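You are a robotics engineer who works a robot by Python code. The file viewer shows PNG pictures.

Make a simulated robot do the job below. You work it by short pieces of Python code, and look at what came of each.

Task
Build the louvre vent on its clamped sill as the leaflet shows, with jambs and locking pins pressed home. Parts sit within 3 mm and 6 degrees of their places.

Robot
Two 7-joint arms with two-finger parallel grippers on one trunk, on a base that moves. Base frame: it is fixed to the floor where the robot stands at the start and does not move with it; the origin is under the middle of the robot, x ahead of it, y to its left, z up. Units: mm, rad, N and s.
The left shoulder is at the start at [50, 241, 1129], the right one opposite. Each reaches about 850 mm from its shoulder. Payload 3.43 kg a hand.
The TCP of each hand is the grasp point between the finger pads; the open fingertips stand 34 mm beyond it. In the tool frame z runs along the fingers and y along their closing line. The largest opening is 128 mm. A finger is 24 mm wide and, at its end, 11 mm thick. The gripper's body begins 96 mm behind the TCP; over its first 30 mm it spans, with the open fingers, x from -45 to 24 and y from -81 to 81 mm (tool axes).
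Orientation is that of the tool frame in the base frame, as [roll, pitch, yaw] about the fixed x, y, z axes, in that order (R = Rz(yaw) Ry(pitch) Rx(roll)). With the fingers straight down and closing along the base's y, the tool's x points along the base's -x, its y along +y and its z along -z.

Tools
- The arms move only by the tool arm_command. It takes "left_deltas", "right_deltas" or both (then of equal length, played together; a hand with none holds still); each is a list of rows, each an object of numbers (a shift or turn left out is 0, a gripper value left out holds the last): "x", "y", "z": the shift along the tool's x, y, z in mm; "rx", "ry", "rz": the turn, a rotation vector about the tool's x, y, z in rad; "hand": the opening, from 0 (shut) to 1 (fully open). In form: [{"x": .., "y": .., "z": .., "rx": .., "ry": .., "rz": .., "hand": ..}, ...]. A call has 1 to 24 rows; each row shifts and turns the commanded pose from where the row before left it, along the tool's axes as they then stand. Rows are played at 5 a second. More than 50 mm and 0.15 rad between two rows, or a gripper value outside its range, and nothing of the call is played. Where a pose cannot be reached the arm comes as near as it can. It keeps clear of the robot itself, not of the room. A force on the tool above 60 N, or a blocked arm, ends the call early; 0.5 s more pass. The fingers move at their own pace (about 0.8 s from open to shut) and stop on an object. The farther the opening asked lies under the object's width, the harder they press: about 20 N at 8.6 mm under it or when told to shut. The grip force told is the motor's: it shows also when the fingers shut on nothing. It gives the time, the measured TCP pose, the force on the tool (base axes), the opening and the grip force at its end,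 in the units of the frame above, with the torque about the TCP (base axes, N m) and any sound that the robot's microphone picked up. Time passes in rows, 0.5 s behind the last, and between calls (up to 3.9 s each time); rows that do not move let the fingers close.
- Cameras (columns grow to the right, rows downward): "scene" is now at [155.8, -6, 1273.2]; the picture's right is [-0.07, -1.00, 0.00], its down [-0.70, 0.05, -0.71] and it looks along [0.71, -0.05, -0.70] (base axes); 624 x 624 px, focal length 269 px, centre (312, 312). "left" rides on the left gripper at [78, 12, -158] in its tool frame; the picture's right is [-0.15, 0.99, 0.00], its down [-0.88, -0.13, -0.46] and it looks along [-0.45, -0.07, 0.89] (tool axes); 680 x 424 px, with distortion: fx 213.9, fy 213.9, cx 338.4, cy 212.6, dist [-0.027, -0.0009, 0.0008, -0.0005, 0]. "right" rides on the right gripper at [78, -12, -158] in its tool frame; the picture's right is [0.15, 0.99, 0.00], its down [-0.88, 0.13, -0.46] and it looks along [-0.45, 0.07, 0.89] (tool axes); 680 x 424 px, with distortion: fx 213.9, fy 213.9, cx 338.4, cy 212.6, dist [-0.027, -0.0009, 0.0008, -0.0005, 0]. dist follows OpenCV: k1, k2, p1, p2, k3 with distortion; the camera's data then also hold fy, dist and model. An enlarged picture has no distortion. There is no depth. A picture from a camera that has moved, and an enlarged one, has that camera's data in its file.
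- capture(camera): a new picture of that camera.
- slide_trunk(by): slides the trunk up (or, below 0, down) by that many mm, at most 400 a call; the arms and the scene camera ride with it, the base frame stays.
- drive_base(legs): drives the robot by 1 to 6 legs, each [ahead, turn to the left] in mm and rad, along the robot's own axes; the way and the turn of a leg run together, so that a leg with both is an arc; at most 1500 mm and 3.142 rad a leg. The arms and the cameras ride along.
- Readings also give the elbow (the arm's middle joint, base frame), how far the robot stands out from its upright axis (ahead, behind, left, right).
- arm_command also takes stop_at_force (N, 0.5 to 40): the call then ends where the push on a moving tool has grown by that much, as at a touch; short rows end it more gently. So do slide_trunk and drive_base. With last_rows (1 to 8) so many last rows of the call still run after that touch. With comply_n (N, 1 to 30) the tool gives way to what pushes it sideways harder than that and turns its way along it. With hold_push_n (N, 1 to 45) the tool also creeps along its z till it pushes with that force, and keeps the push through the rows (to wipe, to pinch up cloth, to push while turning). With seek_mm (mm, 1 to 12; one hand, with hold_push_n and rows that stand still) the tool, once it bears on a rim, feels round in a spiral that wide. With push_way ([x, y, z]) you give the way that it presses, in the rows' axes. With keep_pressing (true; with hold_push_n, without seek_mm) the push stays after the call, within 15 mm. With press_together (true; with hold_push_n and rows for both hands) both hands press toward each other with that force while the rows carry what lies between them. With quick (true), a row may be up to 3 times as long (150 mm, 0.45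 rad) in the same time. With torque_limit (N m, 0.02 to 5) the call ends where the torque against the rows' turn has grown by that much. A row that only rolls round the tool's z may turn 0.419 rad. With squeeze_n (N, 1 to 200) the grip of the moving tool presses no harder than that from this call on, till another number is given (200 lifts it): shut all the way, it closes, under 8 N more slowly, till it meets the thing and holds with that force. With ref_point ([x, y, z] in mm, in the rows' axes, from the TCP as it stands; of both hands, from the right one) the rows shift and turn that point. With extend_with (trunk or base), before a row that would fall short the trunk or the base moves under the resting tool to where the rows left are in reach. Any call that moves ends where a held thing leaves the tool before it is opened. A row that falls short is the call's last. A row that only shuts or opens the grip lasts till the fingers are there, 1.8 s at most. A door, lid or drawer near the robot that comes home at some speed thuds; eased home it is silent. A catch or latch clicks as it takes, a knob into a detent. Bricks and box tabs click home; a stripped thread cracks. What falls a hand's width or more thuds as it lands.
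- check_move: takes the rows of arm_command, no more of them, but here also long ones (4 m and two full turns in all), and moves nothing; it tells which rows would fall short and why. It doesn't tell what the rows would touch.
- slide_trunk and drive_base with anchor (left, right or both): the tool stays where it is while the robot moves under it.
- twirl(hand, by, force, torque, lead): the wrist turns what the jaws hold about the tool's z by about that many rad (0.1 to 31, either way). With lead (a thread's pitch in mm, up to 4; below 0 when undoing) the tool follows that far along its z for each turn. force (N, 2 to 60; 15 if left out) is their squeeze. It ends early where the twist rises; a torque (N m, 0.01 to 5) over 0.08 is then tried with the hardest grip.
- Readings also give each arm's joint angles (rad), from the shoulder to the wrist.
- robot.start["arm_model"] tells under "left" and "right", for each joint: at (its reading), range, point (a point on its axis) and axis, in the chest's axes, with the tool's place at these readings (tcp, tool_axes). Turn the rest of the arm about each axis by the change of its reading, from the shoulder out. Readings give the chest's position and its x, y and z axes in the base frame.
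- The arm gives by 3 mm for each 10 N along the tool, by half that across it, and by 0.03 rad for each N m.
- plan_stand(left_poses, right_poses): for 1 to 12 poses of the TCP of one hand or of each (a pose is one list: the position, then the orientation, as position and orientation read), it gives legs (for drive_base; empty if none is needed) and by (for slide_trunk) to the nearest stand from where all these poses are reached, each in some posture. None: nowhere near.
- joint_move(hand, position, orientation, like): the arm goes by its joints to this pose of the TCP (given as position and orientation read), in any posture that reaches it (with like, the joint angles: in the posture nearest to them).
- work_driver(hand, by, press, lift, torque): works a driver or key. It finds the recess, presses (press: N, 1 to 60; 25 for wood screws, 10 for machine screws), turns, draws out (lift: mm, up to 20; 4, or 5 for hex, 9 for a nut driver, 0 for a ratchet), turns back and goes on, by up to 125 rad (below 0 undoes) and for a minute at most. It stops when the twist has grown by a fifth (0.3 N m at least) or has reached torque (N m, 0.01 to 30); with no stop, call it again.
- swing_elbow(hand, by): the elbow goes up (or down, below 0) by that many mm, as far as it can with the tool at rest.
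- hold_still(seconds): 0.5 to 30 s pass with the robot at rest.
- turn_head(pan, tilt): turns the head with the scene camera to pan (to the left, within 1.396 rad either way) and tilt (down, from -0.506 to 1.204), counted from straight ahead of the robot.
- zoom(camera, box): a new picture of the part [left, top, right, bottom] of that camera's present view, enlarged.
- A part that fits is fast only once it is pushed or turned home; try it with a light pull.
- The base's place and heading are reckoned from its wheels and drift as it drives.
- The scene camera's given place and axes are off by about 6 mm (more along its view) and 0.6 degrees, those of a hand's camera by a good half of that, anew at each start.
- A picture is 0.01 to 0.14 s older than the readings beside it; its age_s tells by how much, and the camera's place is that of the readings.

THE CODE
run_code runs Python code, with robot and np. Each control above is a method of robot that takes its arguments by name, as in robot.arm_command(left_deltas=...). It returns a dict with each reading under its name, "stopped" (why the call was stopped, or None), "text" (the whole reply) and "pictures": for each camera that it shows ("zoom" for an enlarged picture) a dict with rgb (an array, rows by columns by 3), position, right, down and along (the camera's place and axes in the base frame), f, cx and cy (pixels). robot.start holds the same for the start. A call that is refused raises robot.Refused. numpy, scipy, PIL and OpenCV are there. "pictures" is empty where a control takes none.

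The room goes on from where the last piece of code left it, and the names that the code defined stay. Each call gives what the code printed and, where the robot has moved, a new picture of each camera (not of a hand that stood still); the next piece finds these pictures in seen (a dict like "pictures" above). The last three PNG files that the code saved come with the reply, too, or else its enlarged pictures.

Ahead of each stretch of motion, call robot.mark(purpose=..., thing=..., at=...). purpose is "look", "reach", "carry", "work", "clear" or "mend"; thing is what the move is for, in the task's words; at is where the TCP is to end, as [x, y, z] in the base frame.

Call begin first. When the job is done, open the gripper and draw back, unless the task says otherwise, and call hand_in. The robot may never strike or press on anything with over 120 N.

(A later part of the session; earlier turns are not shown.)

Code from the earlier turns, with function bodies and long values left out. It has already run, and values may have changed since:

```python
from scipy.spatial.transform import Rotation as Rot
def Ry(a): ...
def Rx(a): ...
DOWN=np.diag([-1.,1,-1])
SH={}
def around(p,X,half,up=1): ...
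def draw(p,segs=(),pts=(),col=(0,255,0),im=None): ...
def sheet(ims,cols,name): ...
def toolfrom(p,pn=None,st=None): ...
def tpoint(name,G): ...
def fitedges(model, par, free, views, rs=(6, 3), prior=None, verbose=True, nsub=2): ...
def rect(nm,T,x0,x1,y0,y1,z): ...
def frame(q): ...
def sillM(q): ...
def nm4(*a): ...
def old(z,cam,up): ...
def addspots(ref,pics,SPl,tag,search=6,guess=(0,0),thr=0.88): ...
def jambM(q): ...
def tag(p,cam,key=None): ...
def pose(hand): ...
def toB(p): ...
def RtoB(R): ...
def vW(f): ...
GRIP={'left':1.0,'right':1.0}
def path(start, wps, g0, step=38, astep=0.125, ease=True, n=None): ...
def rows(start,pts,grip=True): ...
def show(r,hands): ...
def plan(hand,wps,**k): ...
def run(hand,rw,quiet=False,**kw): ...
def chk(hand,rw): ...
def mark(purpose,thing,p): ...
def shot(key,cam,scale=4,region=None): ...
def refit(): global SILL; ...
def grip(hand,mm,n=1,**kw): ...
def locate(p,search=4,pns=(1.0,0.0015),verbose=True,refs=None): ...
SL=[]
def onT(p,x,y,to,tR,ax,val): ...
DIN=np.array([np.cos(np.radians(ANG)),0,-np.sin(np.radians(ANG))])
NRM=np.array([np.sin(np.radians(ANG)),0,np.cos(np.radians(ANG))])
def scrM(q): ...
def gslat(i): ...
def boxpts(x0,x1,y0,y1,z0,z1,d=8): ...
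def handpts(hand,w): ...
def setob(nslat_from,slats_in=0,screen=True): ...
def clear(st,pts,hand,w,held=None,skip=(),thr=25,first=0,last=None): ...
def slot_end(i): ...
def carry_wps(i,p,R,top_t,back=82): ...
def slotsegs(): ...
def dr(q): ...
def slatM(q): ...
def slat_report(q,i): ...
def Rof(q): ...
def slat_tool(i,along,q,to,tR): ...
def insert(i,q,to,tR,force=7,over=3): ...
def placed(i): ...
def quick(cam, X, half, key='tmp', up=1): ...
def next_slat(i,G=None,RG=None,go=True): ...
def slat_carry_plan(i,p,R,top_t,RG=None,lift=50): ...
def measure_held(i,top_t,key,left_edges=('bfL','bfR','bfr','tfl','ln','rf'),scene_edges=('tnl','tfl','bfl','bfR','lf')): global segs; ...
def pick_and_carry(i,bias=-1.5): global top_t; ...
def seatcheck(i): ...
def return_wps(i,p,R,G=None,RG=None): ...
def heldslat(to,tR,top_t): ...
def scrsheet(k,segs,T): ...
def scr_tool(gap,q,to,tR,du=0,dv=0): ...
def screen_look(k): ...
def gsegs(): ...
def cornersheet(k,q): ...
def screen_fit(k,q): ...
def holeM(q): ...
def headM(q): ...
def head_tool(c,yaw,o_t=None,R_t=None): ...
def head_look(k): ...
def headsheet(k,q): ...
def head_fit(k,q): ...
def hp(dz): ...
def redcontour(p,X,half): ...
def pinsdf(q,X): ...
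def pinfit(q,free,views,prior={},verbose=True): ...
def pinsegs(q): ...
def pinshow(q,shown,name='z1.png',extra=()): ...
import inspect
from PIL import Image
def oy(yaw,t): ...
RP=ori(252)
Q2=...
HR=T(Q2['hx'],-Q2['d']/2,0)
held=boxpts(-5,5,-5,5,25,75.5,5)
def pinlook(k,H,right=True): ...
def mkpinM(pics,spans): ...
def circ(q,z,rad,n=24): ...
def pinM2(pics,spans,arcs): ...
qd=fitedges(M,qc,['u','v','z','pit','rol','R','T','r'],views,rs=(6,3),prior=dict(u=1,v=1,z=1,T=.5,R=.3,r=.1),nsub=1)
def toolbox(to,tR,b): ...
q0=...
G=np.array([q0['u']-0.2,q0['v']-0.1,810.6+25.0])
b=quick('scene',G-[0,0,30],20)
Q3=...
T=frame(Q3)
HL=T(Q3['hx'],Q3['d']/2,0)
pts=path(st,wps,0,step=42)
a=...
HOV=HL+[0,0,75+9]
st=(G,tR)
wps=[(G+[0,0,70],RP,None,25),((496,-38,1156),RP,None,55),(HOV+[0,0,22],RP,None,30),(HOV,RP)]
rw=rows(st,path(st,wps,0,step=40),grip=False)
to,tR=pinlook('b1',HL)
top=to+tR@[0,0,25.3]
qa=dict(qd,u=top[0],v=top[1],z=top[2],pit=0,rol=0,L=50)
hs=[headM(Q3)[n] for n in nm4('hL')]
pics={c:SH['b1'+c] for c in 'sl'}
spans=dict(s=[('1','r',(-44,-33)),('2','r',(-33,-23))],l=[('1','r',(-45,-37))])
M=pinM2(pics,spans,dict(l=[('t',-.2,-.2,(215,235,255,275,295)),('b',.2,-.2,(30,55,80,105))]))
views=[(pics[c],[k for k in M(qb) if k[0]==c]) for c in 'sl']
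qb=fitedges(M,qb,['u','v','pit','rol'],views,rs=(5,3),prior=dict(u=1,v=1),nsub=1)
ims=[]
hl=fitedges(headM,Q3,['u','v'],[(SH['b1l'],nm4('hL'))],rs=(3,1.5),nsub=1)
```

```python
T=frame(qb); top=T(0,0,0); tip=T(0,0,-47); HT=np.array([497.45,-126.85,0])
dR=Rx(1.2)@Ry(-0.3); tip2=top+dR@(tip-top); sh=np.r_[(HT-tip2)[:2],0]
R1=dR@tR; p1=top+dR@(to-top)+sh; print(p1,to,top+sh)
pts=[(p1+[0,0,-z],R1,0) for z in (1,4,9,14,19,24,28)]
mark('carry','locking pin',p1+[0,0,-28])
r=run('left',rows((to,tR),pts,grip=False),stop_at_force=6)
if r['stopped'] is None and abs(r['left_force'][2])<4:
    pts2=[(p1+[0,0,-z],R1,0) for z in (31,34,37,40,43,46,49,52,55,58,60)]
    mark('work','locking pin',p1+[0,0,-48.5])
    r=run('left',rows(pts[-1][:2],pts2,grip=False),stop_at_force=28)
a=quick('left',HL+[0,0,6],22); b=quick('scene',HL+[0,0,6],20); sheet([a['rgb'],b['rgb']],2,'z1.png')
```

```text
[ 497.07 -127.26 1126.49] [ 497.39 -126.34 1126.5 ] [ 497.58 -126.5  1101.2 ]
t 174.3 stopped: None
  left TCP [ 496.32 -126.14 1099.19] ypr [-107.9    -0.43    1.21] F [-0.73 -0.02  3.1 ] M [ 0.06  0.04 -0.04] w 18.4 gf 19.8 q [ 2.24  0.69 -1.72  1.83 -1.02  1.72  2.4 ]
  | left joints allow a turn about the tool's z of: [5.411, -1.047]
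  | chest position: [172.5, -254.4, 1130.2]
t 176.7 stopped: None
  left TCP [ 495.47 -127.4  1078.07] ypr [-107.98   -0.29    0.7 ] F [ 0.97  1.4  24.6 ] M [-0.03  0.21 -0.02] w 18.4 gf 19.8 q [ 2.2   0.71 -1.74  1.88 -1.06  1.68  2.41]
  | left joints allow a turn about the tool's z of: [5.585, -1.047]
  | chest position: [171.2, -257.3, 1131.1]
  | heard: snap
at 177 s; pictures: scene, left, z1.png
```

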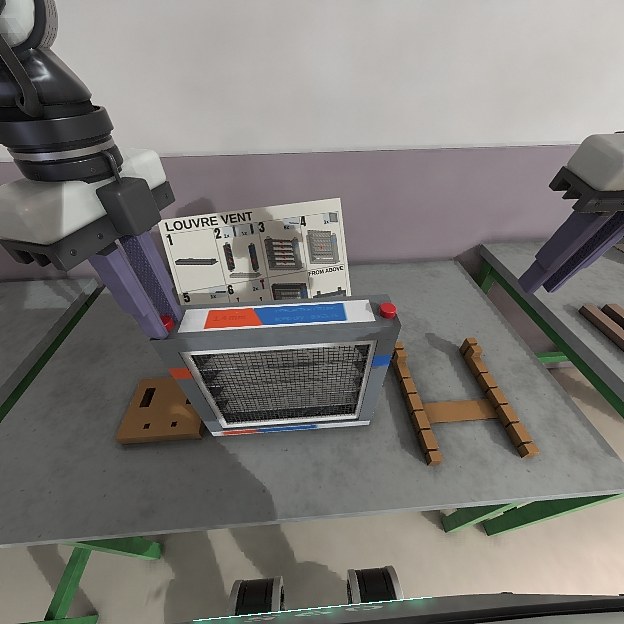

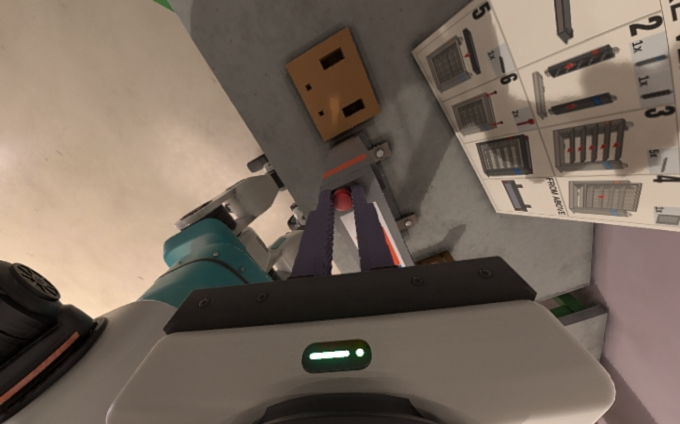

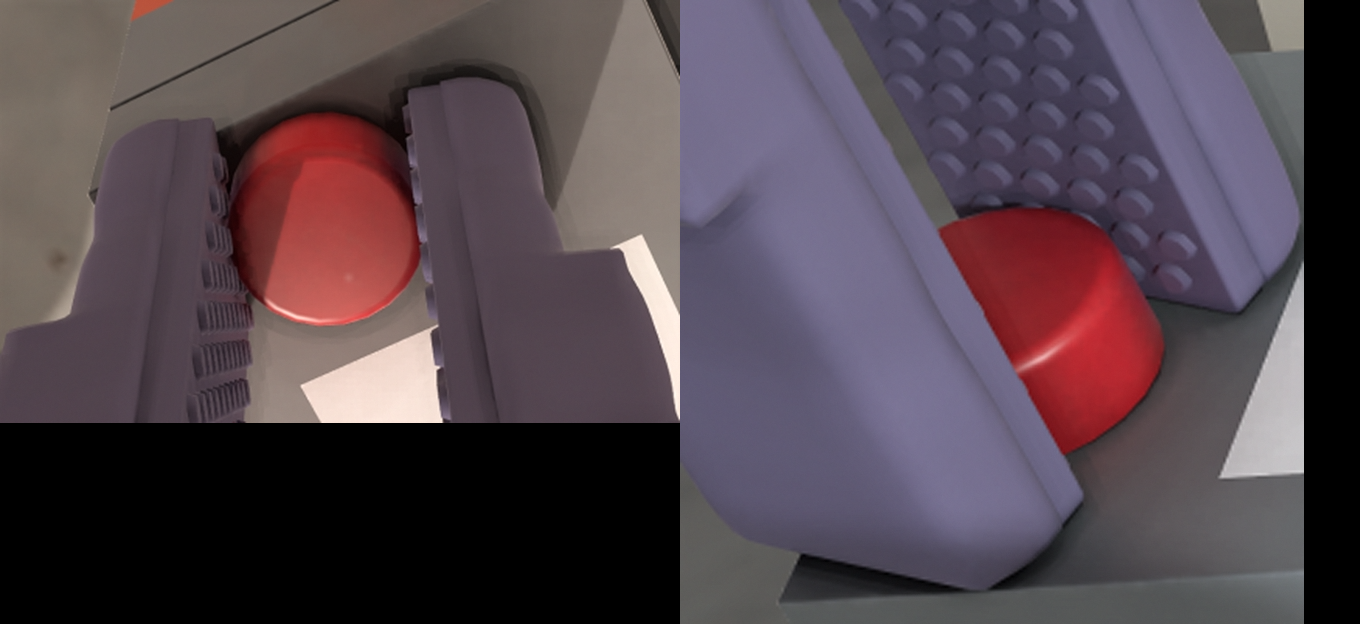

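```python
st=pose('left')
pts=[(st[0]+[0,0,z],st[1],0) for z in (6,11,14.5)]
mark('work','locking pin',st[0])
r=run('left',rows(st,pts,grip=False))
zz=pose('left')[0][2]; print(zz-st[0][2], r['left_force'])
if r['left_force'][2]<-2 and zz-st[0][2]<3:
    st=pose('left'); E=np.array([470,10,1150.])
    mark('clear','locking pin',E)
    rw=[{'hand':40/128}]+rows(st,path(st,[(st[0]+[0,0,48],None,45,22),(E,RP,60)],40/128,step=36))
    r=run('left',rw)
```

```text
t 177.6 stopped: None
  left TCP [ 494.99 -127.33 1077.85] ypr [-107.98    0.05    0.81] F [ 0.31 -2.86 -5.5 ] M [-0.14 -0.02  0.01] w 18.4 gf 20.0 q [ 2.2   0.71 -1.73  1.87 -1.05  1.68  2.41]
  | left joints allow a turn about the tool's z of: [5.411, -1.047]
  | chest position: [173.3, -256.7, 1129.8]
-0.21428213472358948 [1.0, -2.7, -5.5]
t 180.4 stopped: None
  left TCP [ 471.72   10.43 1153.1 ] ypr [-108.06   -0.29   -0.07] F [-0.34 -0.12 -0.5 ] M [-0.03  0.01  0.01] w 60.3 gf 0.1 q [ 2.48  1.01 -1.85  1.8  -0.99  1.94  2.08]
  | left joints allow a turn about the tool's z of: [5.061, -1.047]
  | chest position: [171.8, -254.9, 1131.5]
at 180 s; pictures: scene, left
```

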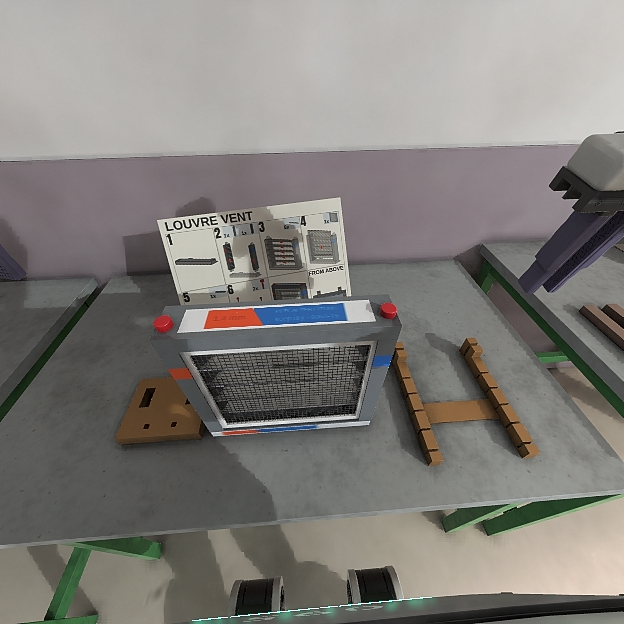

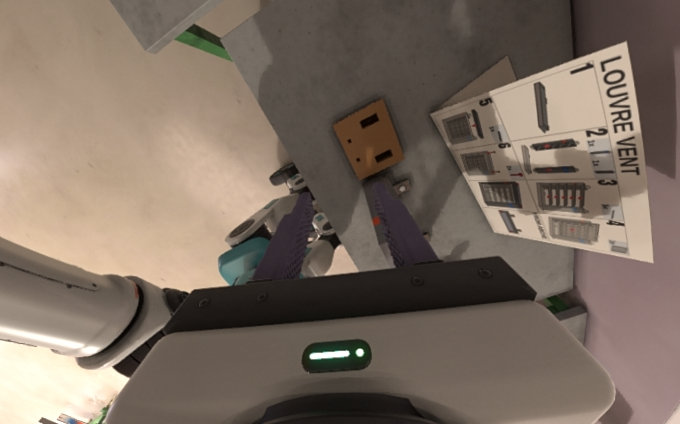

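```python
S=shot('Fs','scene',4,(110,240,460,470)); locate(S); Rr=shot('Fr','right',4,(380,20,680,290)); locate(Rr)
Q4=fitedges(headM,Q3,['u','v','z','yaw','rol'],[(S,['labl','labr','labnL','labnR','labfR','labfL','tfR','bnR']),(Rr,['br','tfR','labr','labnR','labfR'])],rs=(3,1.5),prior=dict(yaw=.5,rol=.5,z=1))
Image.fromarray(around(S,(490,-264,940),(600,380),1.1)['rgb']).save('z1.png')
ims=[]
for H in (HL,HR):
    z=quick('scene',H+[0,0,5],16,key='Fs'); qq=dict(qd,u=H[0],v=H[1],z=1052.8,pit=0,rol=0,T=10,R=9.8)
    ims.append(draw(z,circ(qq,0,9.8)+circ(qq,-10,9.8)))
sheet(ims,2,'z2.png')
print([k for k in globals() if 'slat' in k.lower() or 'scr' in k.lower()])
Image.fromarray(around(Rr,(505,-330,930),(560,330),1.2)['rgb']).save('z3.png')
```

```text
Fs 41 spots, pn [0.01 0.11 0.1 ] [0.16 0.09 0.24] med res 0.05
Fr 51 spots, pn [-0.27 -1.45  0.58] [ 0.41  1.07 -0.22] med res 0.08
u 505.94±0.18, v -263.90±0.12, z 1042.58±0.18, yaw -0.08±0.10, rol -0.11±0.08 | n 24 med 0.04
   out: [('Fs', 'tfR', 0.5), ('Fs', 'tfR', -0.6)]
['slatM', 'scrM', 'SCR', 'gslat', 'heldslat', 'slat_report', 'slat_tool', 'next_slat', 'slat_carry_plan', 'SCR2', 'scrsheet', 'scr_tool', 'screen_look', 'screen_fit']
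at 180 s; pictures: z1.png, z2.png, z3.png
```

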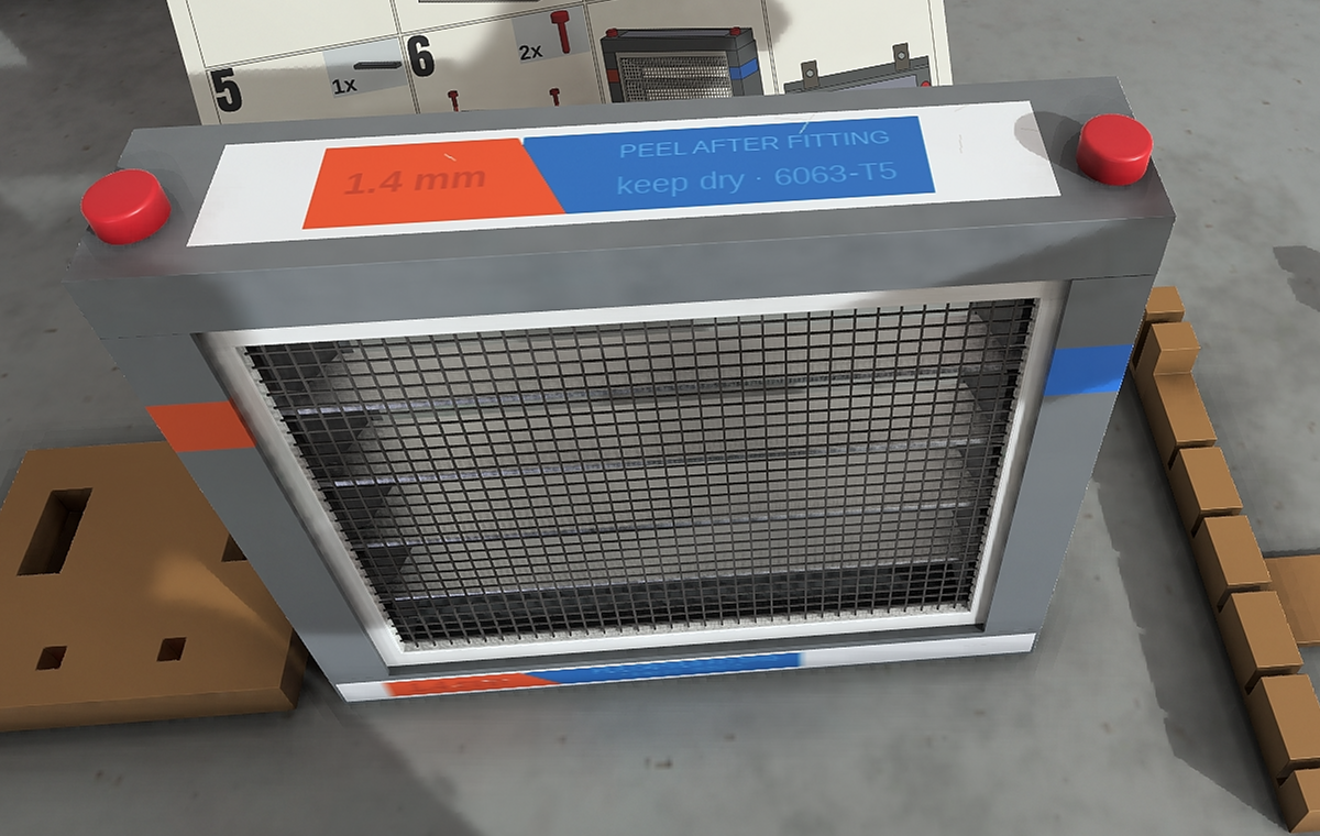

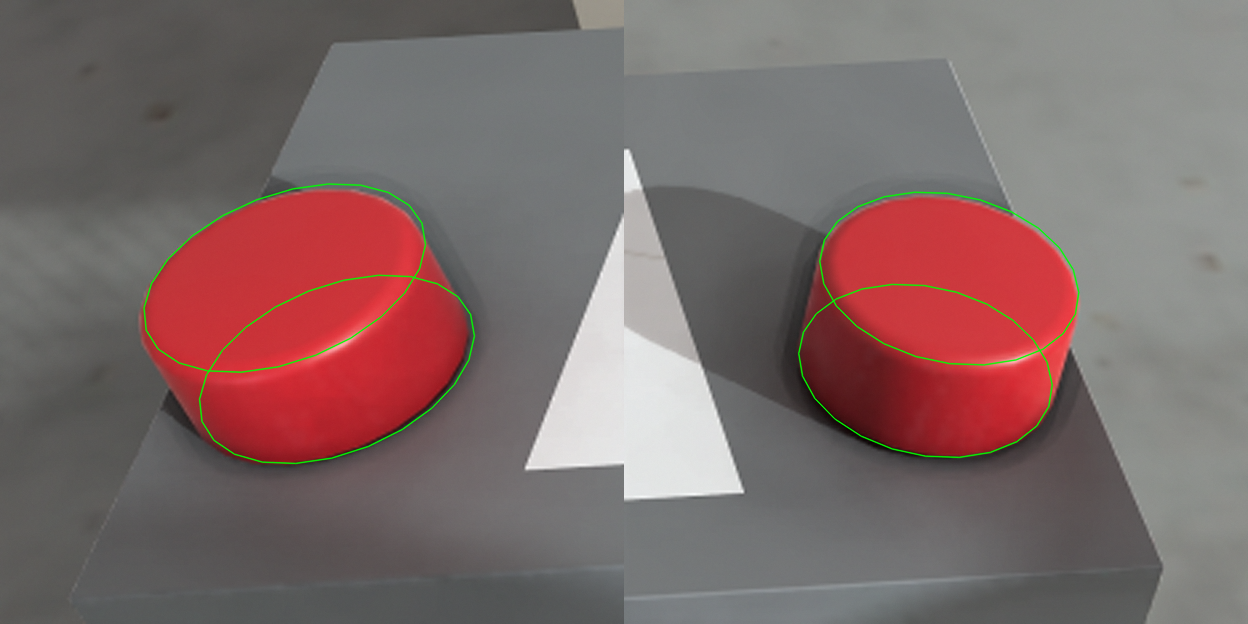

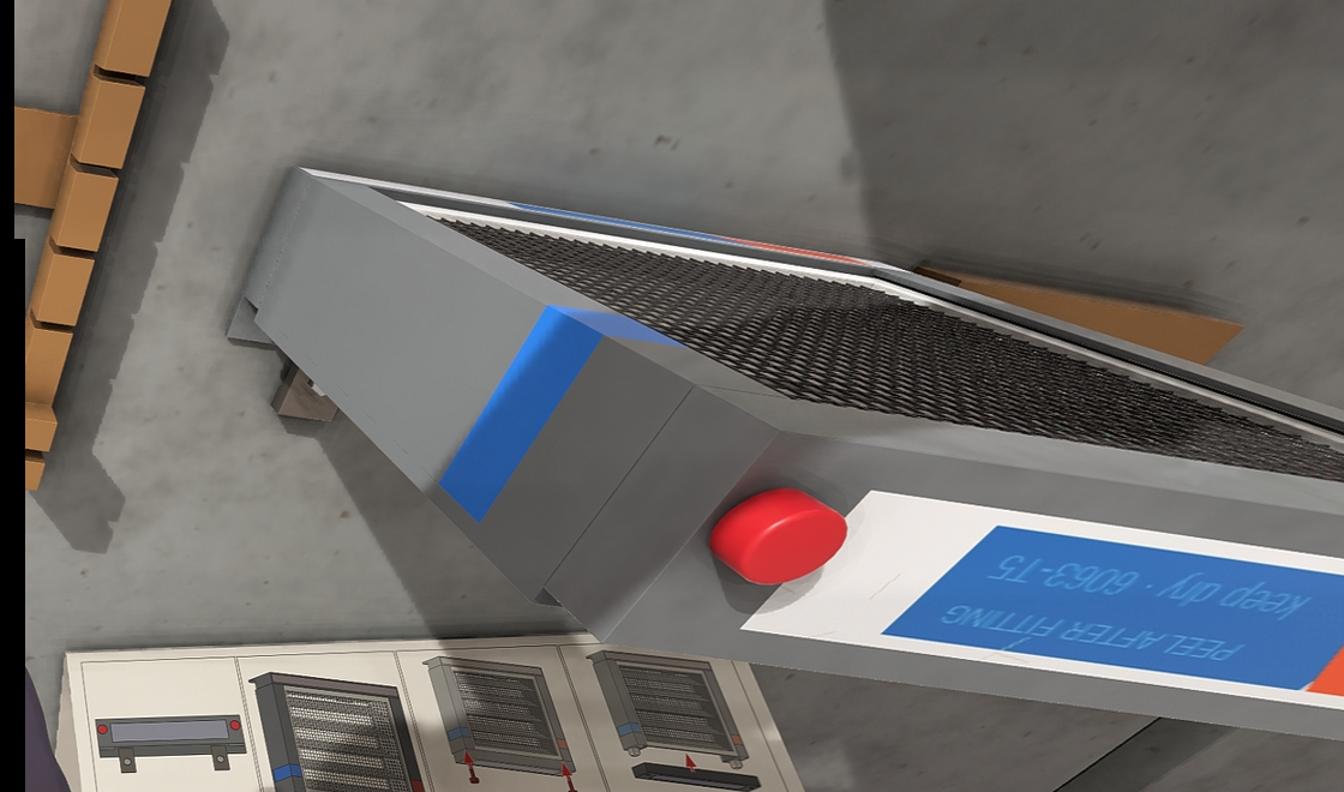

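```python
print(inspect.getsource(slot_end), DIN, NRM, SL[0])
Hs=SL[0]['H']; ts=SL[0]['t']
segs=[]
for i in range(5):
    try: e=slot_end(i)
    except Exception as ex: print(i,ex); continue
    tr=e-DIN*Hs; print(i,e,tr)
    for s in (-1,1):
        a=tr+NRM*s*ts/2
        for v0,v1 in ((-150,-170),(-255,-275),(-355,-375)): segs.append(((a[0],v0,a[2]),(a[0],v1,a[2])))
z=around(S,(490,-264,920),(420,260),1.6); Image.fromarray(draw(z,segs)).save('z1.png')
```

```text
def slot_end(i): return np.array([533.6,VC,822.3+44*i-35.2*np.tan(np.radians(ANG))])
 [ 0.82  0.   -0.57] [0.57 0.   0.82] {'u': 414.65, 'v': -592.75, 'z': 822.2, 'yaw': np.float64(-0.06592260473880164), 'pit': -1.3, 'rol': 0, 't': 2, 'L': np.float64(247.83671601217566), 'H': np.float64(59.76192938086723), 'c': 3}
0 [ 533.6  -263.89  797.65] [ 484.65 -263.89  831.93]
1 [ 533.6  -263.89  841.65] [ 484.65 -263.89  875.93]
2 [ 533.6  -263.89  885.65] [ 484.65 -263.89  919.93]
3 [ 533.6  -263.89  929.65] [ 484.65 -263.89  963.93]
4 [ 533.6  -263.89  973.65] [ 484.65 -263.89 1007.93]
at 180 s; pictures: z1.png
```

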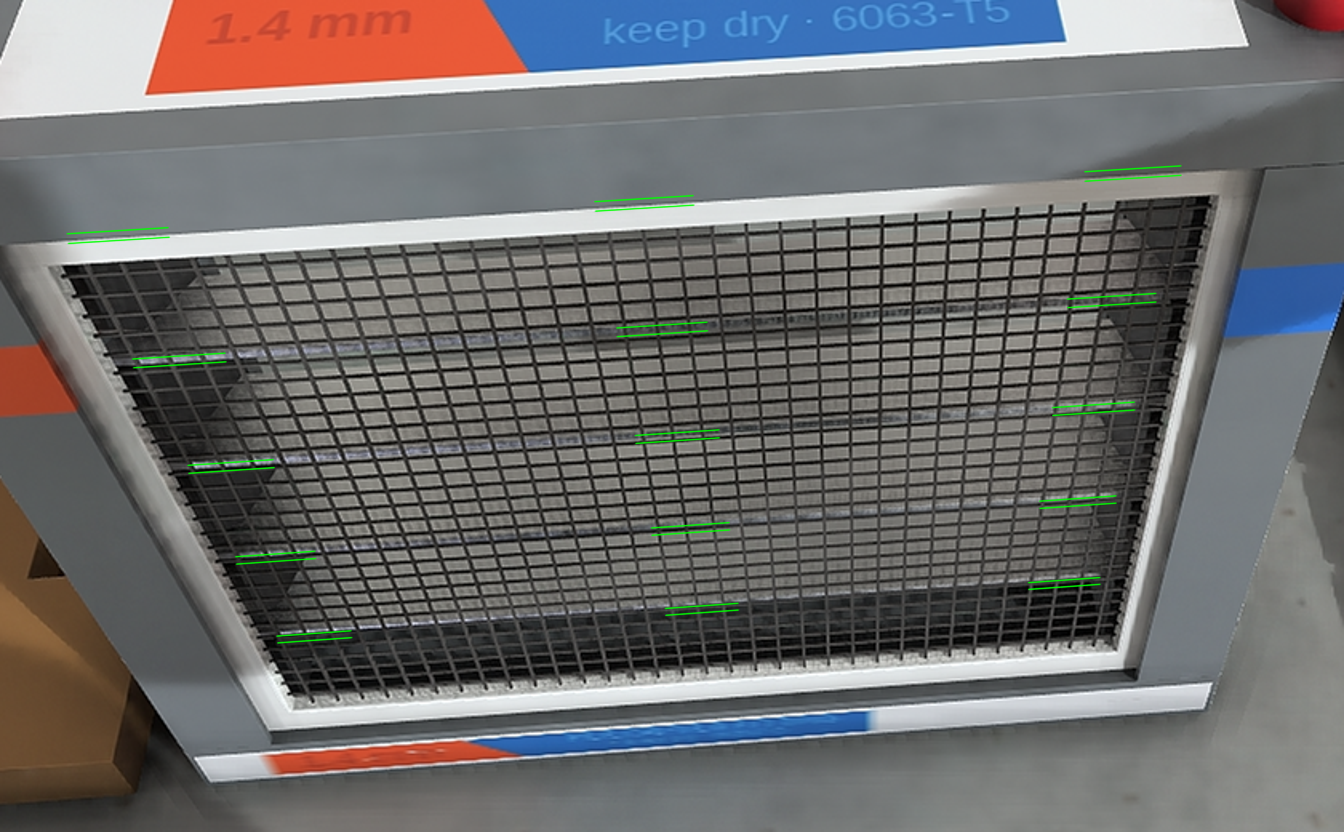

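Request:
hand_in()

```text
Handed in.
```

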